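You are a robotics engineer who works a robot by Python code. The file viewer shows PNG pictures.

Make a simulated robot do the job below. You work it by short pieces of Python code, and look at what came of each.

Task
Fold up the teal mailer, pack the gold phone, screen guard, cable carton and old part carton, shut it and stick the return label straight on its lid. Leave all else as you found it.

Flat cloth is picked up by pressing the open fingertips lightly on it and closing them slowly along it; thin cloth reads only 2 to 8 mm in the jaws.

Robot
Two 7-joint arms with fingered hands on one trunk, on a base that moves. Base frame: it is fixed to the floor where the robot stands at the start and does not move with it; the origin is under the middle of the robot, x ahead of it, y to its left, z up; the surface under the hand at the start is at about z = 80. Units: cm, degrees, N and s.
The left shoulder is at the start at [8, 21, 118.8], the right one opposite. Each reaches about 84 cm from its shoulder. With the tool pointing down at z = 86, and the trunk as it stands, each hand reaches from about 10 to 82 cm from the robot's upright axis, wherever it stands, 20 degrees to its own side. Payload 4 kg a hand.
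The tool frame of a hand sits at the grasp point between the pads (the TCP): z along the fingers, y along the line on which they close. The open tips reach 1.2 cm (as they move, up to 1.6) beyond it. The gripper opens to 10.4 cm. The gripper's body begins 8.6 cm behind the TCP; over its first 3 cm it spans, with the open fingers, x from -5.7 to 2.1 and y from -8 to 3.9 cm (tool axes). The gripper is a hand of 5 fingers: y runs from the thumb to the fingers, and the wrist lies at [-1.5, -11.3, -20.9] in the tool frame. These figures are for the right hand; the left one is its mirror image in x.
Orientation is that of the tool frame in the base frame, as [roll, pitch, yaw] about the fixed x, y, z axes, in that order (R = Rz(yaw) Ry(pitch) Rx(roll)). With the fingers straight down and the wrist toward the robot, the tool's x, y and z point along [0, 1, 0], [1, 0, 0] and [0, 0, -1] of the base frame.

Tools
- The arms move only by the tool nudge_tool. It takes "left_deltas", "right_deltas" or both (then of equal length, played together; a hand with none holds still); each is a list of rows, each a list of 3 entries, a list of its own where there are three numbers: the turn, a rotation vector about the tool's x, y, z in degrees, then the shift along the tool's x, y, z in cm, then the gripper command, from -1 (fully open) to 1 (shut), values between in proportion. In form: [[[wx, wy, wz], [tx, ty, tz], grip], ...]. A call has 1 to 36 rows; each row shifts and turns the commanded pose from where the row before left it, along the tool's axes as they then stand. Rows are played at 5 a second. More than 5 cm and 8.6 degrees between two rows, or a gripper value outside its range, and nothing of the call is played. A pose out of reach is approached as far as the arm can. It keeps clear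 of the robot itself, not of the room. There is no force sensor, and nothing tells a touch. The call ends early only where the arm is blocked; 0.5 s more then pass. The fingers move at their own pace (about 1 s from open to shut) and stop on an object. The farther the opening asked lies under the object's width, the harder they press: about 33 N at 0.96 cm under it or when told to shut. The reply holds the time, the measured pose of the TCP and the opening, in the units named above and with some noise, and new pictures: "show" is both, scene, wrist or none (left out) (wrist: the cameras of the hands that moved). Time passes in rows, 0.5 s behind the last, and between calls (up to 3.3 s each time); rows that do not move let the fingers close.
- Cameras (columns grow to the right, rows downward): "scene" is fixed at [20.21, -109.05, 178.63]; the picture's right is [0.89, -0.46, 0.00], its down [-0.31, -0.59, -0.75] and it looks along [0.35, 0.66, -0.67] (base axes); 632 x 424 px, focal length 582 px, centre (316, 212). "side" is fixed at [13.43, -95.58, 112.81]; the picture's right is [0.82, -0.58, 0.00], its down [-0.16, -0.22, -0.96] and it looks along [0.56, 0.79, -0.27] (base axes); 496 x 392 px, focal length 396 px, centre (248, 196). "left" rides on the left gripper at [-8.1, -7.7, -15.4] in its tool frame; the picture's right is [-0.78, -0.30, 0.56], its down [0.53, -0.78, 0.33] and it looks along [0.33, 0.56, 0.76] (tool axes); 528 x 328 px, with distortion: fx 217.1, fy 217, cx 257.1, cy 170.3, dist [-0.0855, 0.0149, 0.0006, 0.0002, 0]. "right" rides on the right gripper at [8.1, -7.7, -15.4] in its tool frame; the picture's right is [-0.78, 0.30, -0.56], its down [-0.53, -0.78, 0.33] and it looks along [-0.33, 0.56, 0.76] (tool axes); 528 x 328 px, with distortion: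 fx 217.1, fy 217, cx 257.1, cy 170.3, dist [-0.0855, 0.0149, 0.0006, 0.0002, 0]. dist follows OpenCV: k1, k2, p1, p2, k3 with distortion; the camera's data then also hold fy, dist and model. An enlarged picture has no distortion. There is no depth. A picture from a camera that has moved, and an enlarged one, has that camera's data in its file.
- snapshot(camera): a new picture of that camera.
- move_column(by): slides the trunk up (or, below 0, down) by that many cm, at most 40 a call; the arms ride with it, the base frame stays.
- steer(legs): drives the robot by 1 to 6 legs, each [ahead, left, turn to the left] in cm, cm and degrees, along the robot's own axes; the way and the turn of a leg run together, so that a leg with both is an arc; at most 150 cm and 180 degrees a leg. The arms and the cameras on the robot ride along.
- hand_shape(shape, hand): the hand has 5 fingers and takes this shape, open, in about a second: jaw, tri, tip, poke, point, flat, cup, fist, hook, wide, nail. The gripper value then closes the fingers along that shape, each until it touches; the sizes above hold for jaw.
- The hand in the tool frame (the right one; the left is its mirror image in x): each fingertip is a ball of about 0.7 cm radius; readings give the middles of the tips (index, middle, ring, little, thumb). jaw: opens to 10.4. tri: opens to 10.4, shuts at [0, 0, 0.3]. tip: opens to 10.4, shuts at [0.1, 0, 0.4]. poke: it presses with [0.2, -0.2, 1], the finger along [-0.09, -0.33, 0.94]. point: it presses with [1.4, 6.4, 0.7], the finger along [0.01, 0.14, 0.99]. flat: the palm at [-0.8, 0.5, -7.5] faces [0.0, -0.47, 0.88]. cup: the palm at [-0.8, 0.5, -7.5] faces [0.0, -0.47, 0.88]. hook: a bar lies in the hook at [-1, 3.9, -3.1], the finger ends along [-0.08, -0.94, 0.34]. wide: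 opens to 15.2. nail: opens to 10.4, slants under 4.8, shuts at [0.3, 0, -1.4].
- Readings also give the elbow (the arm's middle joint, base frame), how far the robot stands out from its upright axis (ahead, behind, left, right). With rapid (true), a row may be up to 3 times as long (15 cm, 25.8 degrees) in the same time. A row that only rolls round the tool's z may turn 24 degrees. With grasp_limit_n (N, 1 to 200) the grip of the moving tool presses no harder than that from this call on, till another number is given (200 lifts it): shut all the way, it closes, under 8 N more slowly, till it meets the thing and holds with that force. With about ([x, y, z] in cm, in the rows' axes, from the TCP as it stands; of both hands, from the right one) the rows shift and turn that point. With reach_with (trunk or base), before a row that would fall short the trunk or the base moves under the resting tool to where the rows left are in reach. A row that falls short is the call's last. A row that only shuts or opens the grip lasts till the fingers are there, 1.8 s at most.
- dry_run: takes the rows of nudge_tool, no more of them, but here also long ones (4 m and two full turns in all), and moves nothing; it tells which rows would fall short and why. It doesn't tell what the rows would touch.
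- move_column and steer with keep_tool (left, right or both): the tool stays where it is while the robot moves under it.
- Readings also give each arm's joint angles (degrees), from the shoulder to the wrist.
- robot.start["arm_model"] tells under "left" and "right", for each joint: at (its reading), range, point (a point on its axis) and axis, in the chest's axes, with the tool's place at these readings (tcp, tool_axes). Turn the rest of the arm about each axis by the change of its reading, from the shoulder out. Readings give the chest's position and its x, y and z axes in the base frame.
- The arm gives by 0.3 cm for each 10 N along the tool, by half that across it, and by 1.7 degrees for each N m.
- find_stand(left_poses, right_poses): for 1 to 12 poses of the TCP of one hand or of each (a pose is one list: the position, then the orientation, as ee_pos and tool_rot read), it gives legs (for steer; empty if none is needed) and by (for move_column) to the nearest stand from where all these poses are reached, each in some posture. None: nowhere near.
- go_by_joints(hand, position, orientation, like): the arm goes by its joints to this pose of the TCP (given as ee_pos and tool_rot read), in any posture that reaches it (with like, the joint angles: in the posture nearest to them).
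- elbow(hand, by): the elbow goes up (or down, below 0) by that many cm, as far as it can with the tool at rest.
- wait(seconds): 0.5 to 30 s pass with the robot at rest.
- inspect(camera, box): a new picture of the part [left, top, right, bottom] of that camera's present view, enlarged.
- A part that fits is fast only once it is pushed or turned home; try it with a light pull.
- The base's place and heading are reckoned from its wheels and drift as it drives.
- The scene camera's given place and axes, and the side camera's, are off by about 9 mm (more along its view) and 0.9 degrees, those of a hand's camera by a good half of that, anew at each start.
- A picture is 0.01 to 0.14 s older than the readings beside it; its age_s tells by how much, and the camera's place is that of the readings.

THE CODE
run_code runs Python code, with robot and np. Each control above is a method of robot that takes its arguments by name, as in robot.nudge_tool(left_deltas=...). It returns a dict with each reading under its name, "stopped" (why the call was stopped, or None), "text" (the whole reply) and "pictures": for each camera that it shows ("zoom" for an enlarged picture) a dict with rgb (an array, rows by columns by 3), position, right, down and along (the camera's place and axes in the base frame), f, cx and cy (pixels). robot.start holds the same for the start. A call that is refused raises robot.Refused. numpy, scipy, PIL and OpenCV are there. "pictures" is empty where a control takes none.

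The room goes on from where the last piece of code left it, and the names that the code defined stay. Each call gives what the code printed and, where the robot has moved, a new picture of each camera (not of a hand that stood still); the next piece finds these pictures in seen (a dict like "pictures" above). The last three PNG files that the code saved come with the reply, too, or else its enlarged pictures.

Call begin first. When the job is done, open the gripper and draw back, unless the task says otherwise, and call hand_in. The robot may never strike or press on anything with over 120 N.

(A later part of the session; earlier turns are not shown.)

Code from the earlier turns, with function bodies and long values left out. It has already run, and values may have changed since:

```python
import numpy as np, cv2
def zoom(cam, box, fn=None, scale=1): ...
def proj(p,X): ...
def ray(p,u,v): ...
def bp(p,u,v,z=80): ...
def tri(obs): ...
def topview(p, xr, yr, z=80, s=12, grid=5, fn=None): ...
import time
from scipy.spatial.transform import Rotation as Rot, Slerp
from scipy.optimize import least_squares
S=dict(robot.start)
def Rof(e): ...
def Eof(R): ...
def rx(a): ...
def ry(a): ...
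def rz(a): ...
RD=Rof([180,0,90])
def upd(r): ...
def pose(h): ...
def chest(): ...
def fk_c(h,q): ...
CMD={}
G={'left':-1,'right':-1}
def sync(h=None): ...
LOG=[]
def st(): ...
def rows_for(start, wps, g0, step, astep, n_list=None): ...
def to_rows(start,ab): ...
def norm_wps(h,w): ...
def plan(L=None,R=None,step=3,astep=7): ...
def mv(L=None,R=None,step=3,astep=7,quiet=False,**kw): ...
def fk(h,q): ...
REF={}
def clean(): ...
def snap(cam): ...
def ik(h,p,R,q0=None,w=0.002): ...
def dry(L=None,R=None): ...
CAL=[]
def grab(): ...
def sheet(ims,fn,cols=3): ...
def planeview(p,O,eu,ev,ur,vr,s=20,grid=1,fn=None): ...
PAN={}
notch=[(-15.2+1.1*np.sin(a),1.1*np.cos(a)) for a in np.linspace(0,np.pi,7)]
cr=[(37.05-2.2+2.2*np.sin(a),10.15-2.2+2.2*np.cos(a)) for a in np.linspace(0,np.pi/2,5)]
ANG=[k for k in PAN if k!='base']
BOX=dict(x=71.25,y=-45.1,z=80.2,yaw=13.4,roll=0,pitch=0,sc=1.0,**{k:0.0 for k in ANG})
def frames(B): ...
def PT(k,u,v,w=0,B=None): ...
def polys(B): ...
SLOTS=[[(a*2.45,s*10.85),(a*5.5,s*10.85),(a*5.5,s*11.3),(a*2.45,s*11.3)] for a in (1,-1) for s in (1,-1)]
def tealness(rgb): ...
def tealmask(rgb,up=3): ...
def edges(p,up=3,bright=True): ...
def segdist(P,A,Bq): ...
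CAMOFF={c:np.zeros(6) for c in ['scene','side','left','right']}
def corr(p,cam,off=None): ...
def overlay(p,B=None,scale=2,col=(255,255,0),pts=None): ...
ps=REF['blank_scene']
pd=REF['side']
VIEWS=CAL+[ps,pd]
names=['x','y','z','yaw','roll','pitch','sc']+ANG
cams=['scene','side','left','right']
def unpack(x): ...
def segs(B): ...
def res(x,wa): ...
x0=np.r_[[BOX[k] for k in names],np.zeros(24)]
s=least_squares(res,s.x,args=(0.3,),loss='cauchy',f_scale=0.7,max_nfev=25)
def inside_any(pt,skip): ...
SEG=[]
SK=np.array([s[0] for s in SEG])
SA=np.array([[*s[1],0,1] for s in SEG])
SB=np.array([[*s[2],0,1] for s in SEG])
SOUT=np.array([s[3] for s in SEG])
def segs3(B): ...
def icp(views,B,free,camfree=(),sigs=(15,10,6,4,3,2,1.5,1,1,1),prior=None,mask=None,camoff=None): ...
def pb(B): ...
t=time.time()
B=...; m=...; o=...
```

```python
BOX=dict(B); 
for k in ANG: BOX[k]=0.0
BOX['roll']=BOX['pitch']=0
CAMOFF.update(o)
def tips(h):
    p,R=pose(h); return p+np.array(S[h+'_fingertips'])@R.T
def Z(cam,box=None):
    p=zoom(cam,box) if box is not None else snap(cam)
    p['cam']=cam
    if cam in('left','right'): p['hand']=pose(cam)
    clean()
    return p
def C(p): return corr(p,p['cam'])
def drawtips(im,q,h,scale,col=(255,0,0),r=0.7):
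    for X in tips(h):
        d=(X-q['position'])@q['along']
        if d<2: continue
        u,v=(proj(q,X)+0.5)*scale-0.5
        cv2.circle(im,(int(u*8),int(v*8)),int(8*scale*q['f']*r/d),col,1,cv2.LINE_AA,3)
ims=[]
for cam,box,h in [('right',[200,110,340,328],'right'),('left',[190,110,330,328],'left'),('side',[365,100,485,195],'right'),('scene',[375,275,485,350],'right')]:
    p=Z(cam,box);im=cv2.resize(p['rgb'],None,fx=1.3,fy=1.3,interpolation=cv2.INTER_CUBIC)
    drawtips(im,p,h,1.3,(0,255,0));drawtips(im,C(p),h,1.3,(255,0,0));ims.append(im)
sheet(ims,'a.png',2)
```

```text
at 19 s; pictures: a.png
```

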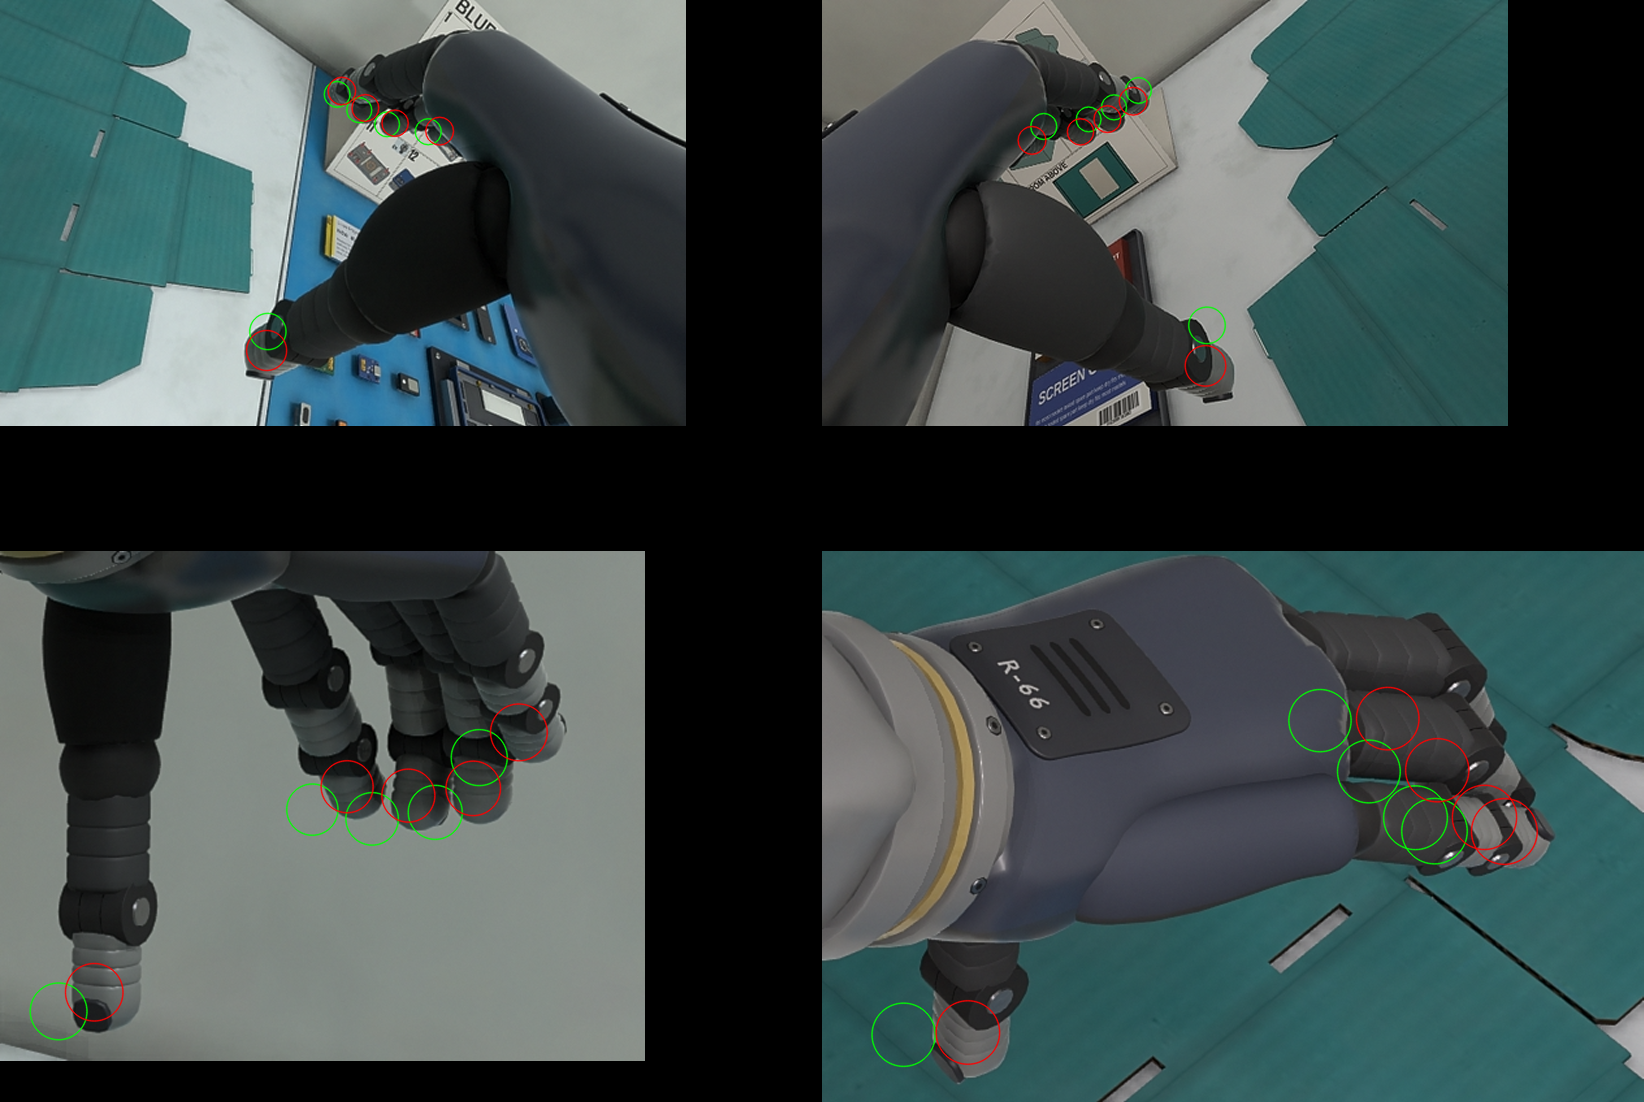

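```python
def mv(L=None,R=None,step=3,astep=7,quiet=False,**kw):
    ab=plan(L,R,step,astep); n=len(next(iter(ab.values())))
    for i in range(0,n,36):
        a={h+'_deltas':to_rows(CMD[h],ab[h][i:i+36]) for h in ab}
        r=upd(robot.nudge_tool(show='none',**a,**kw))
        for h in ab:
            e=ab[h][i:i+36][-1]; CMD[h]=(e[0],e[1]); G[h]=e[2]
        LOG.append(dict(S))
        extra=[k for k in r if k not in robot.start and 'allow a turn' not in k]
        if extra: print('NOTE',{k:r[k] for k in extra})
        if r['stopped']:
            print('STOPPED',r['stopped']);st()
            for h in ab: sync(h)
            raise RuntimeError('stopped')
    if not quiet: st()
    return r
def shape(h,s):
    r=upd(robot.hand_shape(shape=s,hand=h)); G[h]=-1; return r
def grip(h,g,**kw):
    r=upd(robot.nudge_tool(show='none',**{h+'_deltas':[[[0,0,0],[0,0,0],g]]},**kw)); G[h]=g; return r
mv(R=([78,-72,124],ry(-20)@RD),L=([58,-45,98],rz(-42)@RD),step=4,astep=8)
ims=[];SH={}
def handview(h,cam='side',lab=''):
    p0,R=pose(h); q=C(dict(snap(cam),cam=cam)); c=proj(q,p0+R@[0,0,-5]); w=q['f']*11/np.linalg.norm(p0-q['position'])
    p=C(Z(cam,[int(c[0]-w*1.1),int(c[1]-w*0.85),int(c[0]+w*1.1),int(c[1]+w*0.85)]))
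    im=planeview(p,p0+R@[0,0,0],-R[:,2],-R[:,1],(-2.5,14),(-12,8.5),s=24)
    cv2.putText(im,lab,(10,385),0,0.7,(255,0,0),2); return im
for s_,g in [('nail',-1),('nail',0.1),('nail',1),('poke',-1),('point',-1),('flat',-1),('tip',1),('jaw',1),('hook',-1)]:
    if S['left_shape']!=s_: shape('left',s_)
    grip('left',g); SH[(s_,g)]=S['left_fingertips']; print(s_,g,S['left_opening'],S['left_fingertips'])
    ims.append(handview('left',lab=f'{s_} {g}'))
sheet(ims,'a.png',3)
```

```text
left jaw [ 57.92 -44.85  97.91] [179.9   0.3  47.9] op 10.37 err [-0.08  0.15 -0.09] [-0.3  0.1 -0.1] q [-18  10 -10 109  11 -82 -12] elb [ 28 -24 103]
right jaw [ 78.08 -71.68 124.14] [160.    0.1  90. ] op 10.37 err [0.08 0.32 0.14] [-0.1 -0.   0. ] q [  8  53   7  97   6 -95 -10] elb [ 48 -68 113]
nail -1 9.78 [[0.04, 5.82, 0.2], [0.93, -0.31, -4.71], [2.54, -0.72, -5.58], [3.59, -0.93, -6.23], [-0.02, -6.01, 0.25]]
nail 0.1 4.74 [[-0.04, 2.99, -1.44], [0.93, -0.31, -4.71], [2.57, -0.68, -5.59], [3.64, -0.73, -6.19], [-0.15, -3.15, -1.41]]
nail 1 0.0 [[-0.39, 0.53, -1.29], [0.93, -0.31, -4.71], [2.57, -0.68, -5.59], [3.64, -0.73, -6.19], [-0.21, -0.7, -1.48]]
poke -1 0.0 [[-0.26, 0.05, 0.37], [0.9, -0.37, -4.69], [2.51, -0.7, -5.44], [3.66, -0.79, -6.1], [-0.69, -0.26, -4.17]]
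point -1 0.0 [[-1.36, 5.77, 0.31], [1.02, -0.8, -5.7], [2.55, -0.99, -6.27], [3.76, -0.99, -6.68], [-1.78, 3.14, -2.7]]
flat -1 0.0 [[-1.1, 9.13, -1.89], [1.03, 10.61, -1.8], [3.28, 9.71, -2.34], [5.53, 7.56, -3.58], [-4.15, 5.67, -4.67]]
tip 1 1.64 [[-0.15, 0.54, 0.44], [0.94, -0.37, -4.74], [2.49, -0.69, -5.51], [3.64, -0.91, -6.24], [-0.01, -2.87, 0.31]]
jaw 1 0.01 [[-0.65, 0.41, 0.38], [1.05, 0.32, 0.4], [2.7, 0.42, 0.0], [4.3, 4.39, -1.21], [0.01, -0.75, 0.3]]
hook -1 4.01 [[-0.77, 3.23, -1.62], [0.96, 3.77, -0.92], [2.91, 3.09, -1.57], [4.55, 2.23, -3.03], [-4.93, 4.94, -4.25]]
at 50 s; pictures: scene, right, left, side, a.png
```

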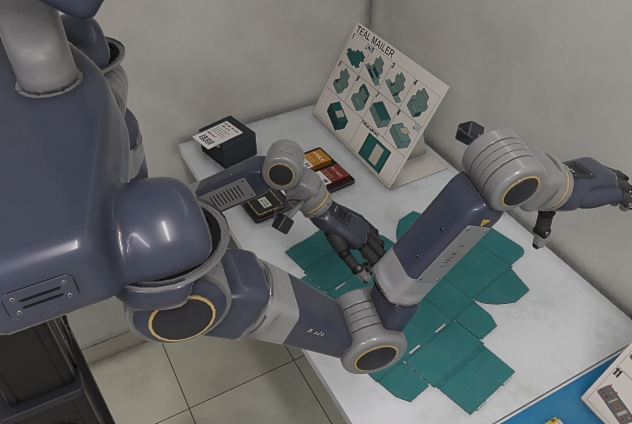

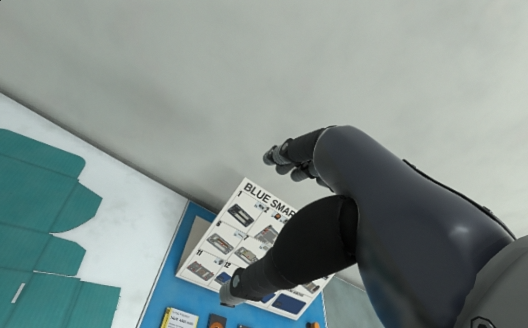

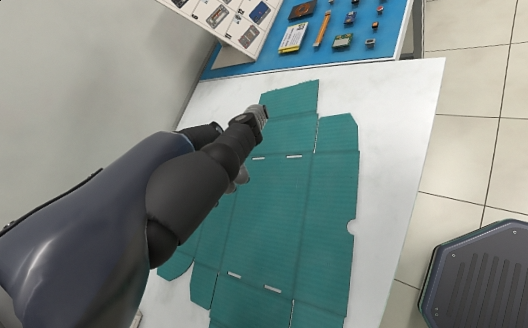

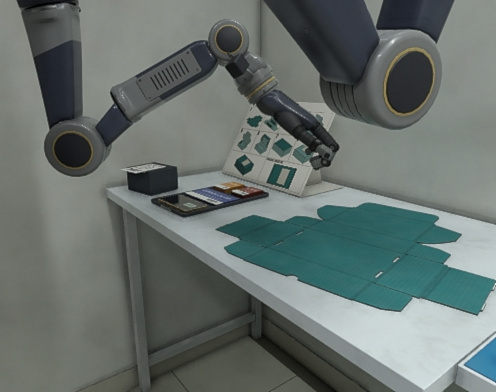

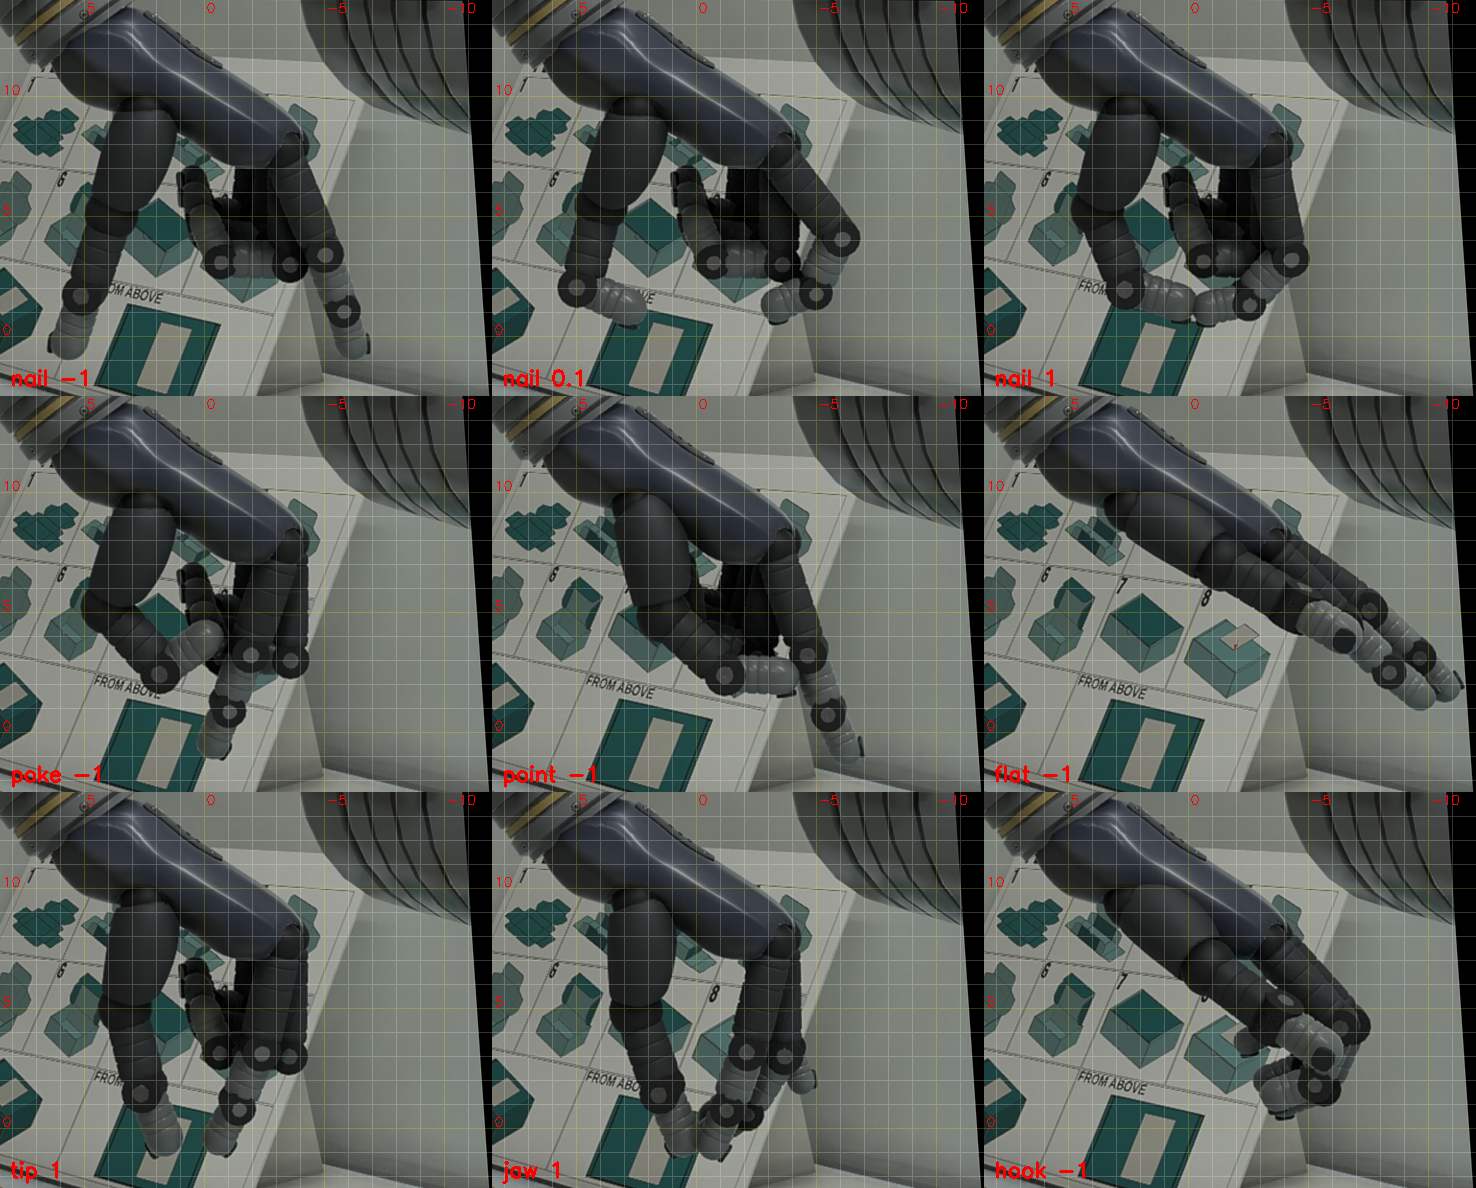

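```python
shape('left','nail'); grip('left',0.1); mv(L=([48,-62,101],rz(-46)@RD))
ims=[]
for g in (0.1,0.5):
    grip('left',g); upd(robot.wait(seconds=0.5)); print(S['left_opening'],S['left_fingertips'])
    p0,R=pose('left'); q=C(Z('side')); c=proj(q,p0+R@[0,0,-1.5]); w=45
    p=C(Z('side',[int(c[0]-w),int(c[1]-w*0.7),int(c[0]+w),int(c[1]+w*0.7)]))
    ims.append(planeview(p,p0,-R[:,2],-R[:,1],(-0.5,3.5),(-5.5,5.5),s=110,grid=0.5))
sheet(ims,'a.png',1)
```

```text
NOTE {'left hand out of reach, approached as far as the arm can': 'row 7 (row 7: the arm would meet the other arm; short by 2.8 cm and 1.0 degrees)'}
left nail [ 49.28 -59.73 100.76] [179.8  -0.1  44.6] op 4.8 err [ 1.28  2.27 -0.24] [-0.1 -0.2  0.6] q [-38  21 -24 103  -2 -87  17] elb [ 32 -28 104]
right jaw [ 78.04 -71.72 124.15] [160.    0.1  90. ] op 10.37 err [0.04 0.28 0.15] [-0.1 -0.   0. ] q [  8  53   7  97   6 -95 -10] elb [ 48 -68 113]
4.8 [[-0.07, 2.99, -1.44], [0.91, -0.41, -4.72], [2.45, -0.71, -5.49], [3.64, -0.79, -6.16], [-0.08, -3.07, -1.4]]
2.61 [[-0.2, 2.05, -1.38], [0.91, -0.41, -4.72], [2.45, -0.71, -5.49], [3.64, -0.79, -6.16], [-0.15, -2.11, -1.53]]
at 58 s; pictures: scene, left, side, a.png
```

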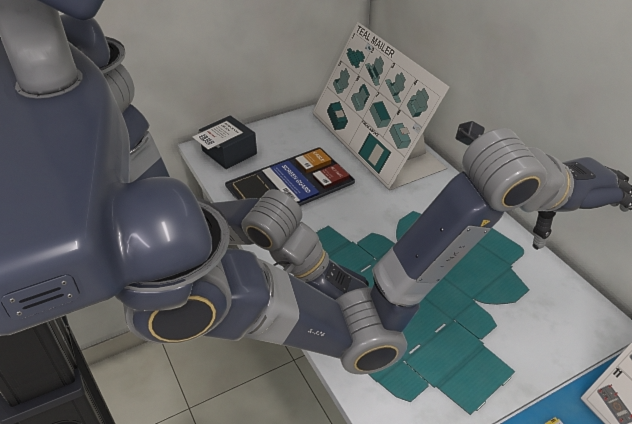

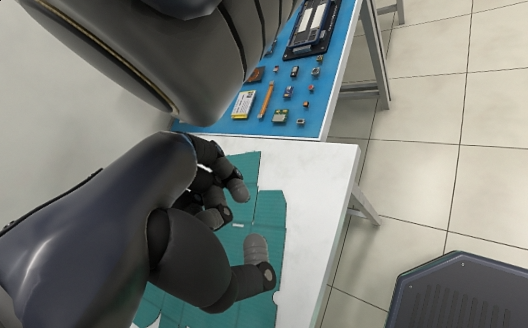

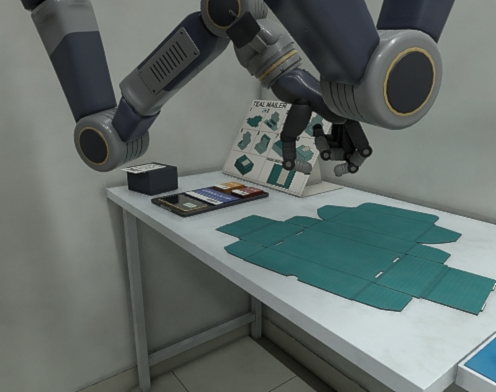

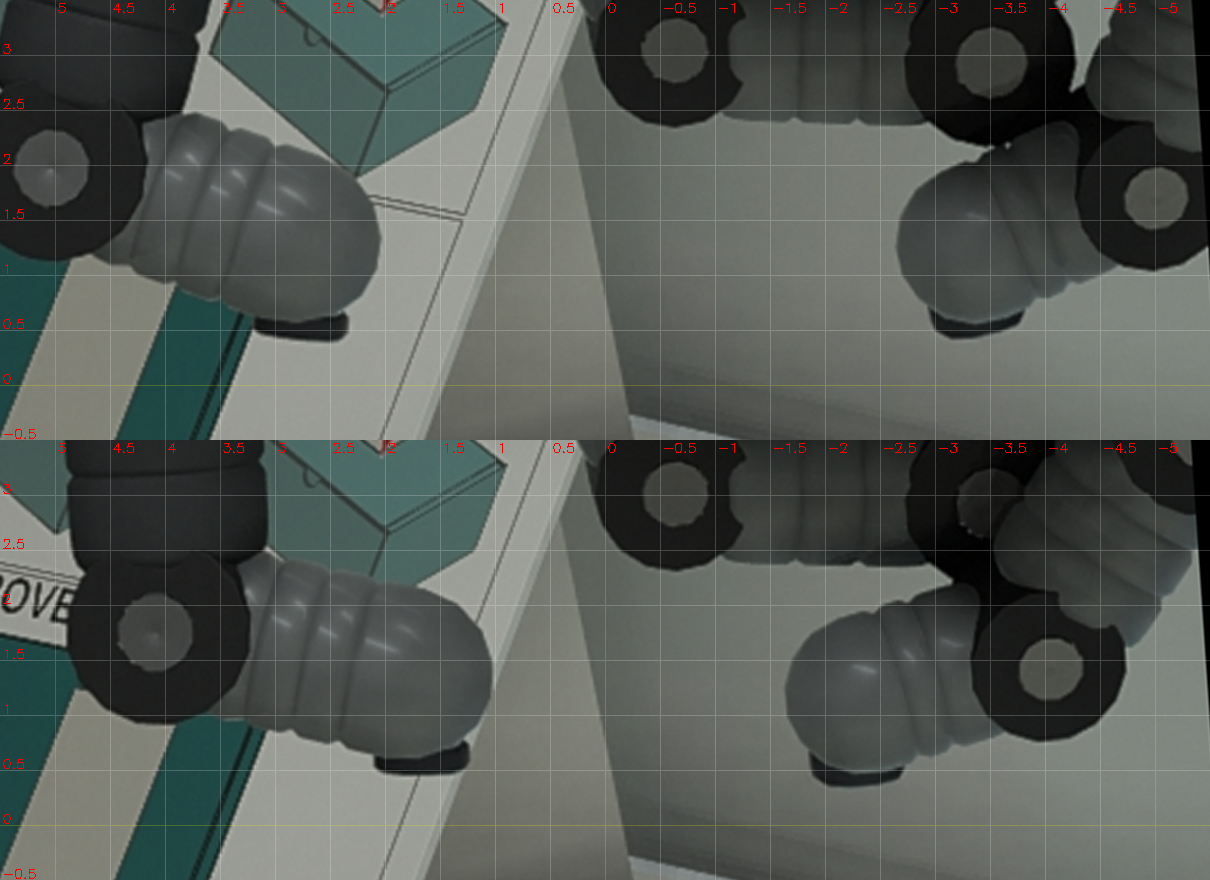

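```python
def mv(L=None,R=None,step=3,astep=7,quiet=False,**kw):
    ab=plan(L,R,step,astep); n=len(next(iter(ab.values())))
    for i in range(0,n,36):
        a={h+'_deltas':to_rows(CMD[h],ab[h][i:i+36]) for h in ab}
        r=upd(robot.nudge_tool(show='none',**a,**kw))
        for h in ab:
            e=ab[h][i:i+36][-1]; CMD[h]=(e[0],e[1]); G[h]=e[2]
        LOG.append(dict(S))
        extra=[k for k in r if k not in robot.start and 'allow a turn' not in k]
        if extra: print('NOTE',{k:r[k] for k in extra})
        if r['stopped'] or any('out of reach' in k for k in extra):
            print('STOPPED',r['stopped']);st()
            for h in ab: sync(h)
            raise RuntimeError('stopped')
    if not quiet: st()
    return r
sync('left')
mv(L=([62,-18,106],rx(-20)@RD),step=4,astep=8,quiet=True); shape('left','jaw')
q=C(REF['blank_scene']); print('edge',bp(q,3,100,80),bp(q,100,250,80),bp(q,203,420,80),'right edge',bp(q,480,420,80),bp(q,630,330,80))
mv(R=([69.5,-44.8,95],rz(13.8)@RD),step=4,astep=8)
mv(R=([69.5,-44.8,82.5],),step=2,quiet=True)
for z in np.arange(82.0,80.85,-0.15):
    mv(R=([69.5,-44.8,z],),quiet=True); print(round(z,2),S['right_ee_pos'],S['right_tool_rot'],tips('right')[[0,1,2,4],2],np.array(S['right_fingertips'])[[0,4]].ravel())
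```

```text
edge [ 47.69 -14.26  80.  ] [ 48.68 -40.99  80.  ] [ 48.94 -63.84  80.  ] right edge [ 72.95 -76.18  80.  ] [ 93.48 -75.46  80.  ]
left jaw [ 62.35 -17.81 105.85] [-179.7   20.3   89.9] op 9.5 err [ 0.35  0.19 -0.15] [-0.3  0.3 -0.2] q [  13   21   18  111   28 -104  -11] elb [ 33 -22 104]
right jaw [ 69.5  -44.39  95.11] [179.7   0.2 103.8] op 10.37 err [0.   0.41 0.11] [-0.1 -0.3  0. ] q [-20  23  -8  86  -6 -73  15] elb [ 35 -62 104]
82.0 [69.5, -44.72, 81.88] [179.8, 0.2, 103.8] [81.61 81.52 81.96 81.66] [ 0.58  5.86  0.29 -0.04 -5.91  0.2 ]
81.85 [69.47, -44.71, 81.86] [179.7, 0.2, 103.8] [81.6  81.51 81.95 81.63] [ 0.58  5.86  0.29 -0.04 -5.91  0.2 ]
81.7 [69.59, -44.63, 81.6] [179.7, 0.2, 103.8] [81.34 81.25 81.69 81.37] [ 0.58  5.86  0.29 -0.04 -5.91  0.2 ]
81.55 [69.66, -44.66, 81.5] [179.7, 0.2, 103.8] [81.24 81.15 81.59 81.27] [ 0.58  5.86  0.29 -0.04 -5.91  0.2 ]
81.4 [69.56, -44.73, 81.45] [179.7, 0.2, 103.8] [81.19 81.1  81.54 81.22] [ 0.58  5.86  0.29 -0.04 -5.91  0.2 ]
81.25 [69.55, -44.73, 81.47] [179.7, 0.2, 103.9] [81.21 81.12 81.56 81.24] [ 0.58  5.86  0.29 -0.04 -5.91  0.2 ]
81.1 [69.53, -44.73, 81.42] [179.4, 0.3, 103.8] [81.19 81.11 81.55 81.16] [ 0.58  5.86  0.29 -0.04 -5.91  0.2 ]
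80.95 [69.59, -44.71, 81.37] [179.0, 0.3, 103.7] [81.18 81.1  81.54 81.07] [ 0.58  5.86  0.29 -0.04 -5.91  0.2 ]
at 76 s; pictures: scene, right, left, side
```

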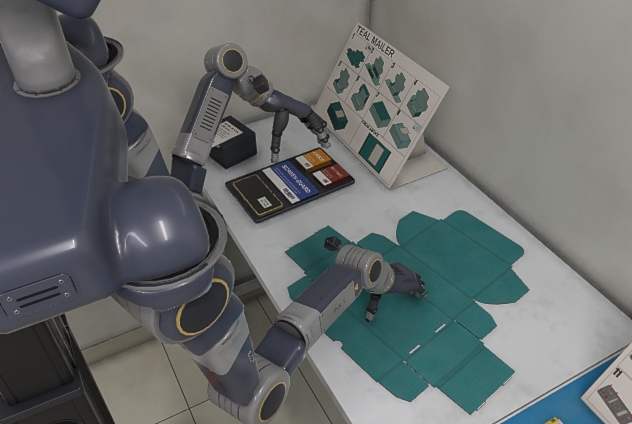

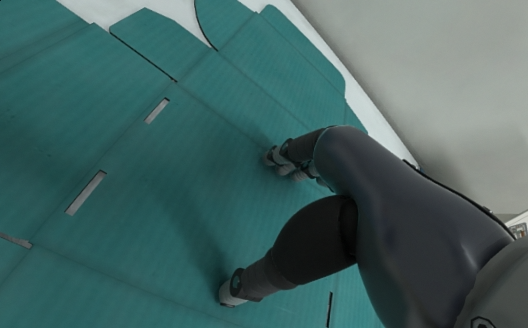

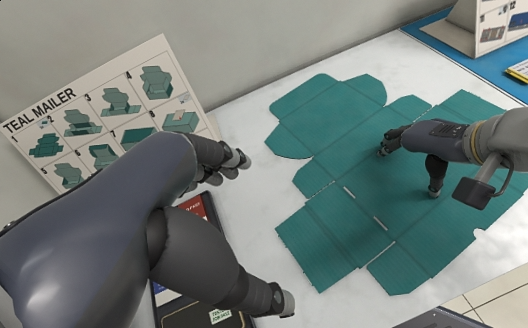

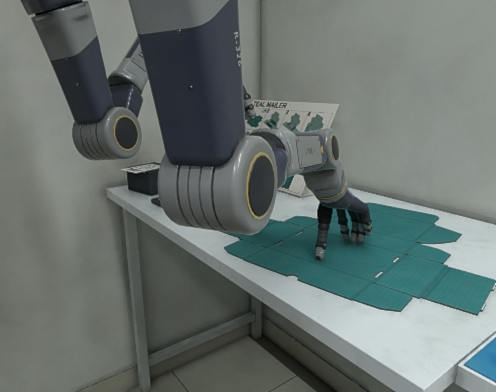

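```python
mv(R=[([69.5,-44.8,80.9],rx(0)@rz(13.8)@ry(0.6)@RD)],quiet=True)
mv(R=[([66,-44.3,80.9],rz(0)@ry(0.6)@RD),([53.5,-43.5,80.9],)],step=1.2,astep=2)
mv(R=[([53.5,-43.5,86],),([56,-62,104],rx(20)@RD)],step=4,astep=8)
def look(cams=('left','right'),boxes={}):
    V=[Z(c,boxes.get(c)) for c in cams]
    for p in V:
        try: p['E']=edges(p)
        except Exception as e: p['E']=np.zeros((0,2))
    return V
V=look(('left','right','scene'))
B=dict(BOX,x=53.5,y=-43.5,yaw=0)
B,_,m=icp(V,B,['x','y','yaw']);pb(B);print(m);BOX=B
sheet([overlay(C(p),B,1) for p in V[:2]],'a.png',2)
```

```text
left jaw [ 62.3  -17.66 105.79] [-179.7   20.3   89.9] op 9.5 err [ 0.3   0.34 -0.21] [-0.3  0.3 -0.2] q [  13   21   18  111   28 -104  -11] elb [ 33 -22 104]
right jaw [ 53.77 -43.4   81.23] [179.1   0.   90. ] op 10.35 err [0.27 0.1  0.33] [-0.  -1.5  0. ] q [-34  -3 -15  88 -33 -62  59] elb [ 22 -68 103]
left jaw [ 62.45 -17.93 105.73] [-179.7   20.3   89.9] op 9.5 err [ 0.45  0.07 -0.27] [-0.3  0.3 -0.2] q [  13   21   18  111   28 -104  -11] elb [ 34 -22 104]
right jaw [ 55.81 -61.97 104.22] [180.  -19.9  89.9] op 10.4 err [-0.19  0.03  0.22] [-0.1  0.  -0.1] q [ -5   1  21 129  25 -95   2] elb [ 23 -65 103]
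{'x': 55.48, 'y': -45.76, 'z': 80.28, 'yaw': 3.7, 'roll': 0.0, 'pitch': 0.0, 'sc': 0.99, 'F': 0.0, 'B': 0.0, 'lid': 0.0, 'tuck': 0.0, 'eFL': 0.0, 'eBL': 0.0, 'SL': 0.0, 'TL': 0.0, 'IL': 0.0, 'DL': 0.0, 'eFR': 0.0, 'eBR': 0.0, 'SR': 0.0, 'TR': 0.0, 'IR': 0.0, 'DR': 0.0}
[29.49, 26.08, 19.13]
at 88 s; pictures: scene, right, side, a.png
```

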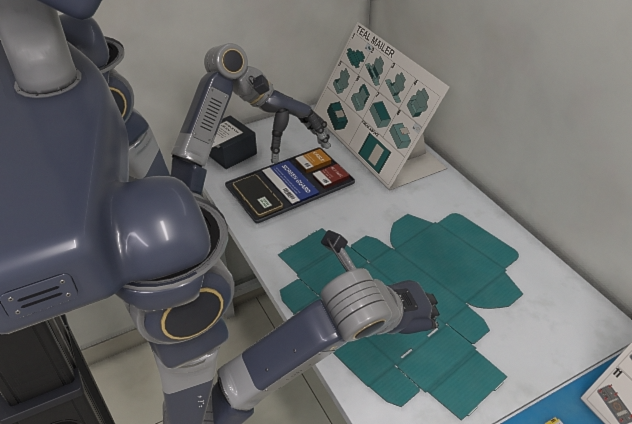

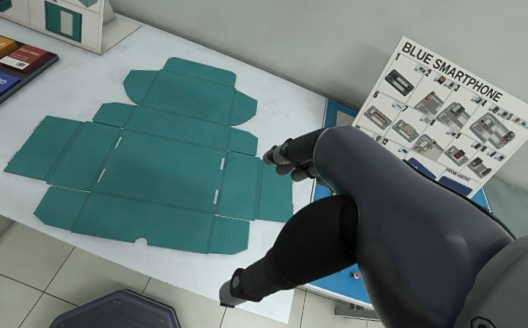

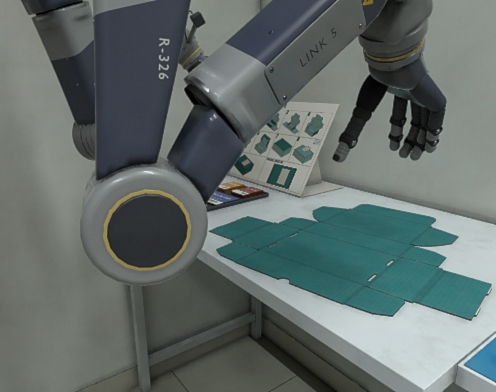

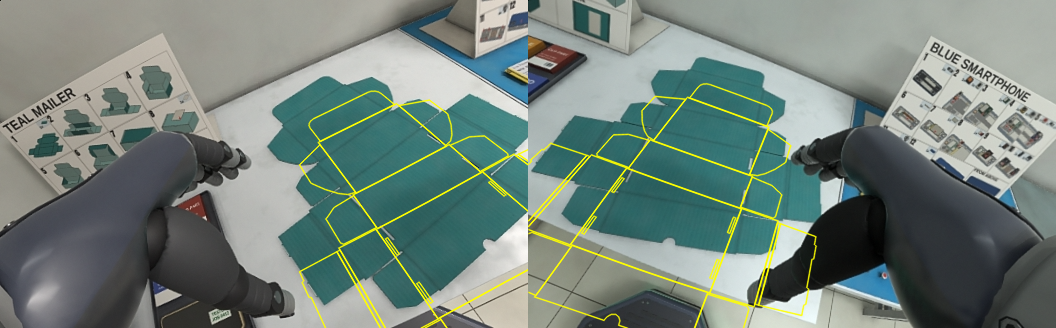

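```python
B=dict(BOX,x=67.5,y=-44.5,yaw=10)
B,_,m=icp(V,B,['x','y','yaw']);pb(B);print(m);BOX=B
B,_,m=icp(V,B,['x','y','yaw','z','roll','pitch'],sigs=(2,1,1));pb(B);print(m)
for l in LOG[-4:]: print(l['right_ee_pos'],l['right_tool_rot'],l['chest position'],l['chest axes'][2],l['right_fingertips'])
```

```text
{'x': 67.47, 'y': -44.82, 'z': 80.28, 'yaw': 13.4, 'roll': 0.0, 'pitch': 0.0, 'sc': 0.99, 'F': 0.0, 'B': 0.0, 'lid': 0.0, 'tuck': 0.0, 'eFL': 0.0, 'eBL': 0.0, 'SL': 0.0, 'TL': 0.0, 'IL': 0.0, 'DL': 0.0, 'eFR': 0.0, 'eBR': 0.0, 'SR': 0.0, 'TR': 0.0, 'IR': 0.0, 'DR': 0.0}
[0.33, 0.54, 0.39]
{'x': 67.49, 'y': -44.83, 'z': 80.35, 'yaw': 13.4, 'roll': 0.2, 'pitch': 0.2, 'sc': 0.99, 'F': 0.0, 'B': 0.0, 'lid': 0.0, 'tuck': 0.0, 'eFL': 0.0, 'eBL': 0.0, 'SL': 0.0, 'TL': 0.0, 'IL': 0.0, 'DL': 0.0, 'eFR': 0.0, 'eBR': 0.0, 'SR': 0.0, 'TR': 0.0, 'IR': 0.0, 'DR': 0.0}
[0.32, 0.46, 0.36]
[69.59, -44.71, 81.37] [179.0, 0.3, 103.7] [16.82, -44.23, 132.64] [0.001, 0.0006, 1.0] [[0.58, 5.86, 0.29], [-1.08, 5.95, 0.38], [-2.84, 5.95, -0.05], [-4.25, 5.66, -1.88], [-0.04, -5.91, 0.2]]
[69.51, -44.66, 81.35] [179.6, 0.3, 103.6] [16.82, -44.25, 132.64] [0.0009, 0.0004, 1.0] [[0.58, 5.86, 0.29], [-1.08, 5.95, 0.38], [-2.84, 5.95, -0.05], [-4.25, 5.66, -1.88], [-0.04, -5.91, 0.2]]
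[53.77, -43.4, 81.23] [179.1, 0.0, 90.0] [16.87, -44.22, 132.64] [0.0013, 0.0006, 1.0] [[0.58, 5.86, 0.29], [-1.02, 6.12, 0.28], [-2.84, 5.95, -0.05], [-4.25, 5.66, -1.88], [0.03, -6.05, 0.25]]
[55.81, -61.97, 104.22] [180.0, -19.9, 89.9] [17.03, -44.35, 132.56] [0.0021, 0.0, 1.0] [[0.58, 5.86, 0.29], [-1.11, 5.82, 0.44], [-2.84, 5.95, -0.05], [-4.25, 5.66, -1.88], [0.03, -6.05, 0.25]]
at 88 s; pictures: none, as the robot has not moved
```

```python
shape('left','poke');shape('right','poke');upd(robot.wait(seconds=0.5))
print(S['left_fingertips'],S['right_fingertips'])
def at(h,X,R,i=0,g=None,tip=None):
    t=np.array(S[h+'_fingertips'][i] if tip is None else tip)
    return (np.array(X,float)-R@t,R,g)
def BP(u,v,z,B=None):
    B=B or BOX; p=np.array([B['x'],B['y'],0])+B['sc']*(rz(B['yaw'])@np.array([u,v,0.])); p[2]=z; return p
Rp=ry(-12)@RD
def both(f): return dict(L=f('left',1),R=f('right',-1))
mv(**both(lambda h,s:[at(h,BP(9,23.5*s,90),Rp),at(h,BP(9,23.5*s,82),Rp)]),step=4,astep=8)
for z in (81.2,81.0,80.85,80.7,80.55):
    mv(**both(lambda h,s:[at(h,BP(9,23.5*s,z),Rp)]),quiet=True); print(z,tips('left')[0],tips('right')[0])
```

```text
[[-0.23, -0.01, 0.32], [0.91, -0.45, -4.66], [2.49, -0.71, -5.48], [3.66, -0.91, -6.08], [-0.59, -0.26, -4.06]] [[0.3, 0.11, 0.35], [-0.97, -0.39, -4.59], [-2.49, -0.68, -5.49], [-3.84, -0.85, -6.27], [0.64, -0.31, -4.08]]
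left poke [ 70.68 -19.81  82.05] [168.4   0.1  89.9] op 0.01 err [ 0.01  0.15 -0.27] [-0.1  0.4 -0.1] q [  2   6   8  77  13 -35 -18] elb [ 26 -23 103]
right poke [ 81.14 -65.59  82.44] [167.9   0.   90. ] op 0.0 err [-0.18  0.03  0.12] [-0.  -0.1  0. ] q [ -6  25  16  54   3 -30 -13] elb [ 36 -63 105]
81.2 [ 70.72 -20.02  80.95] [ 81.33 -65.23  81.28]
81.0 [ 70.72 -19.98  80.7 ] [ 81.33 -65.18  81.01]
80.85 [ 70.56 -20.09  80.64] [ 81.36 -65.35  80.9 ]
80.7 [ 70.68 -20.07  80.71] [ 81.41 -65.24  80.88]
80.55 [ 70.59 -19.98  80.76] [ 81.37 -65.2   80.64]
at 100 s; pictures: scene, right, left, side
```

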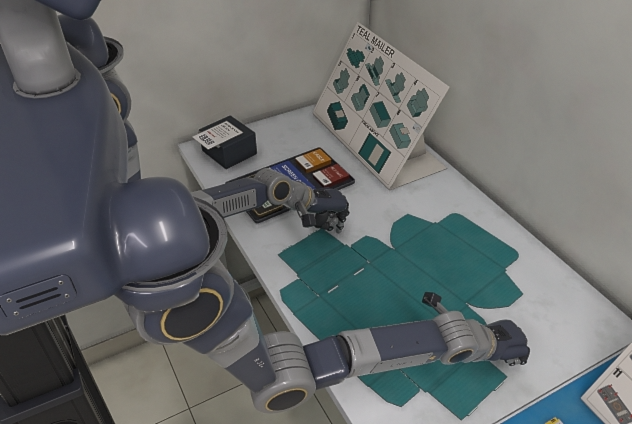

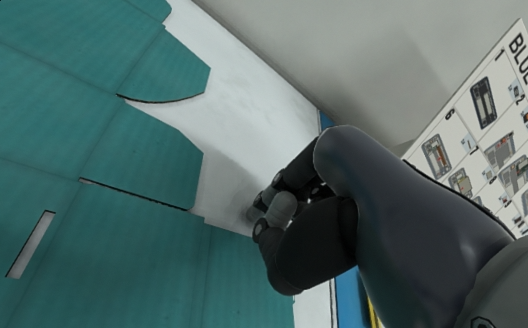

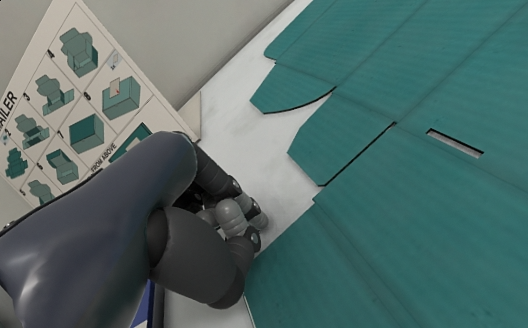

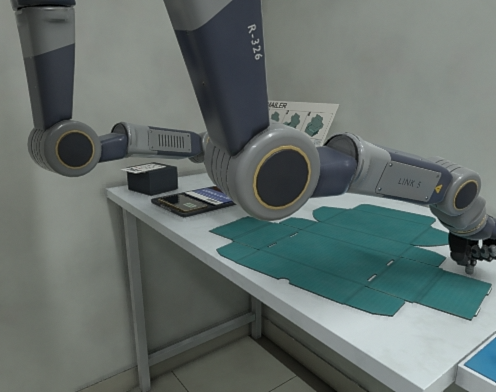

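```python
zz={'left':80.85,'right':80.5}
B0=dict(BOX)
def Bi(t,x=53.5,y=-43.8,yaw=0.5): return dict(B0,x=B0['x']+(x-B0['x'])*t,y=B0['y']+(y-B0['y'])*t,yaw=B0['yaw']+(yaw-B0['yaw'])*t)
mv(**both(lambda h,s:[at(h,BP(7.65,23.5*s,zz[h],Bi(t)),Rp) for t in (0,0.25,0.5)]),step=1.0)
V=look(('left','right'));B,_,m=icp(V,Bi(0.5),['x','y','yaw']);pb(B);print(m,Bi(0.5)['x'],Bi(0.5)['yaw'],tips('left')[0],tips('right')[0])
```

```text
left poke [ 65.11 -20.04  81.  ] [168.2   0.   89.8] op 0.01 err [-0.04  0.1  -0.1 ] [ 0.   0.2 -0.2] q [  2  -5   8  84  16 -32 -20] elb [ 20 -23 103]
right poke [ 70.62 -66.43  80.92] [167.8  -0.1  90. ] op 0.0 err [-0.11  0.26  0.  ] [ 0.1 -0.2 -0. ] q [ -8   5  15  75   8 -31 -12] elb [ 25 -65 103]
{'x': 60.8, 'y': -44.77, 'z': 80.28, 'yaw': 7.4, 'roll': 0.0, 'pitch': 0.0, 'sc': 0.99, 'F': 0.0, 'B': 0.0, 'lid': 0.0, 'tuck': 0.0, 'eFL': 0.0, 'eBL': 0.0, 'SL': 0.0, 'TL': 0.0, 'IL': 0.0, 'DL': 0.0, 'eFR': 0.0, 'eBR': 0.0, 'SR': 0.0, 'TR': 0.0, 'IR': 0.0, 'DR': 0.0}
[0.43, 0.38] 60.4857192549144 6.960675619065637 [ 65.3  -20.23  80.83] [ 70.92 -66.29  80.49]
at 103 s; pictures: scene, right, left, side
```

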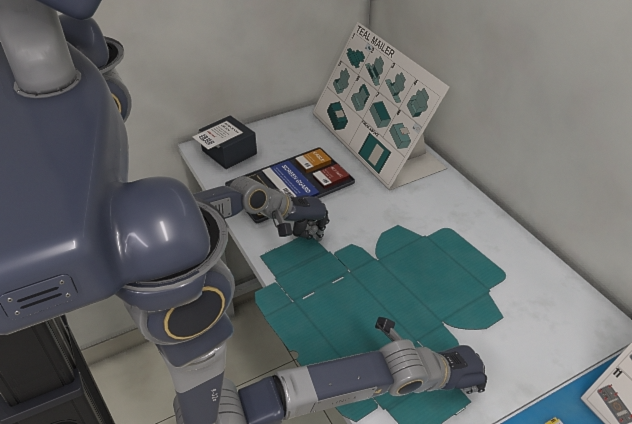

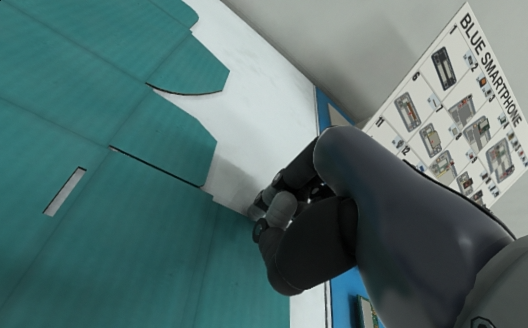

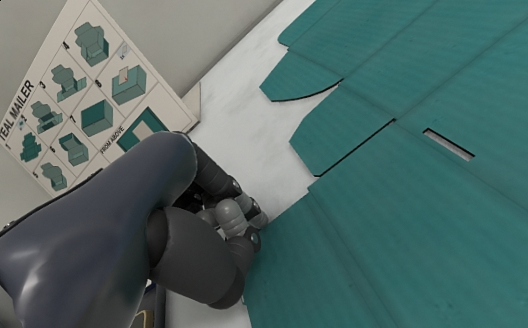

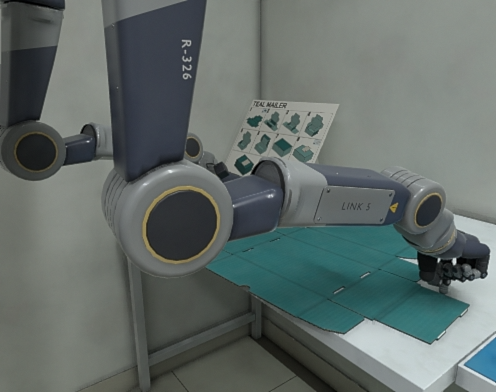

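```python
mv(**both(lambda h,s:[at(h,BP(7.65,23.5*s,zz[h],Bi(t,x=53.2,y=-43.5,yaw=0.2)),Rp) for t in (0.75,1)]),step=1.0)
print(tips('left')[0],tips('right')[0])
mv(**both(lambda h,s:[at(h,BP(8.5,23.5*s,86,Bi(1)),Rp),([62,-44+20*s,104],rx(-20*s)@RD)]),step=4,astep=8,quiet=True)
r=upd(robot.steer(legs=[[-11,0,0]]));sync();print(S['robot x, y, heading'],S['chest position'],S['chest axes'][2])
mv(**both(lambda h,s:[([47,-44+20*s,104],rx(-20*s)@RD)]),step=4,astep=8)
V=look(('left','right'));B,_,m=icp(V,Bi(1),['x','y','yaw']);pb(B);print(m)
B,_,m=icp(V,B,['x','y','yaw','z','roll','pitch','F'],sigs=(3,2,1,1));pb(B);print(m)
```

```text
left poke [ 60.59 -19.95  80.99] [168.1   0.1  90. ] op 0.01 err [ 0.11  0.14 -0.03] [-0.1  0.1 -0. ] q [  1 -13   9  90  19 -30 -22] elb [ 16 -24 104]
right poke [ 60.5  -66.57  81.09] [167.7  -0.1  89.9] op 0.0 err [-0.04  0.24  0.16] [ 0.1 -0.3 -0.1] q [ -9 -15  12  91   9 -27  -7] elb [ 16 -66 104]
[ 61.08 -20.17  80.75] [ 60.8  -66.43  80.66]
[5.88, -44.21, 0.2] [8.41, -44.34, 132.96] [0.0177, 0.0, 0.9998]
left poke [ 46.82 -23.83 103.87] [-179.6   19.9   90. ] op 0.01 err [-0.18  0.17 -0.13] [ 0.1  0.4 -0.1] q [  8   2  14 128  29 -97  -4] elb [ 13 -24 103]
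right poke [ 46.86 -63.96 104.1 ] [179.9 -19.8  89.9] op 0.0 err [-0.14  0.04  0.1 ] [-0.2 -0.1 -0.1] q [ -1   1  23 129  28 -96  -3] elb [ 13 -65 103]
{'x': 53.54, 'y': -43.71, 'z': 80.28, 'yaw': 0.0, 'roll': 0.0, 'pitch': 0.0, 'sc': 0.99, 'F': 0.0, 'B': 0.0, 'lid': 0.0, 'tuck': 0.0, 'eFL': 0.0, 'eBL': 0.0, 'SL': 0.0, 'TL': 0.0, 'IL': 0.0, 'DL': 0.0, 'eFR': 0.0, 'eBR': 0.0, 'SR': 0.0, 'TR': 0.0, 'IR': 0.0, 'DR': 0.0}
[0.24, 0.28]
{'x': 53.55, 'y': -43.71, 'z': 80.32, 'yaw': 0.0, 'roll': 0.1, 'pitch': 0.1, 'sc': 0.99, 'F': 0.6, 'B': 0.0, 'lid': 0.0, 'tuck': 0.0, 'eFL': 0.0, 'eBL': 0.0, 'SL': 0.0, 'TL': 0.0, 'IL': 0.0, 'DL': 0.0, 'eFR': 0.0, 'eBR': 0.0, 'SR': 0.0, 'TR': 0.0, 'IR': 0.0, 'DR': 0.0}
[0.22, 0.28]
at 112 s; pictures: scene, right, left, side
```

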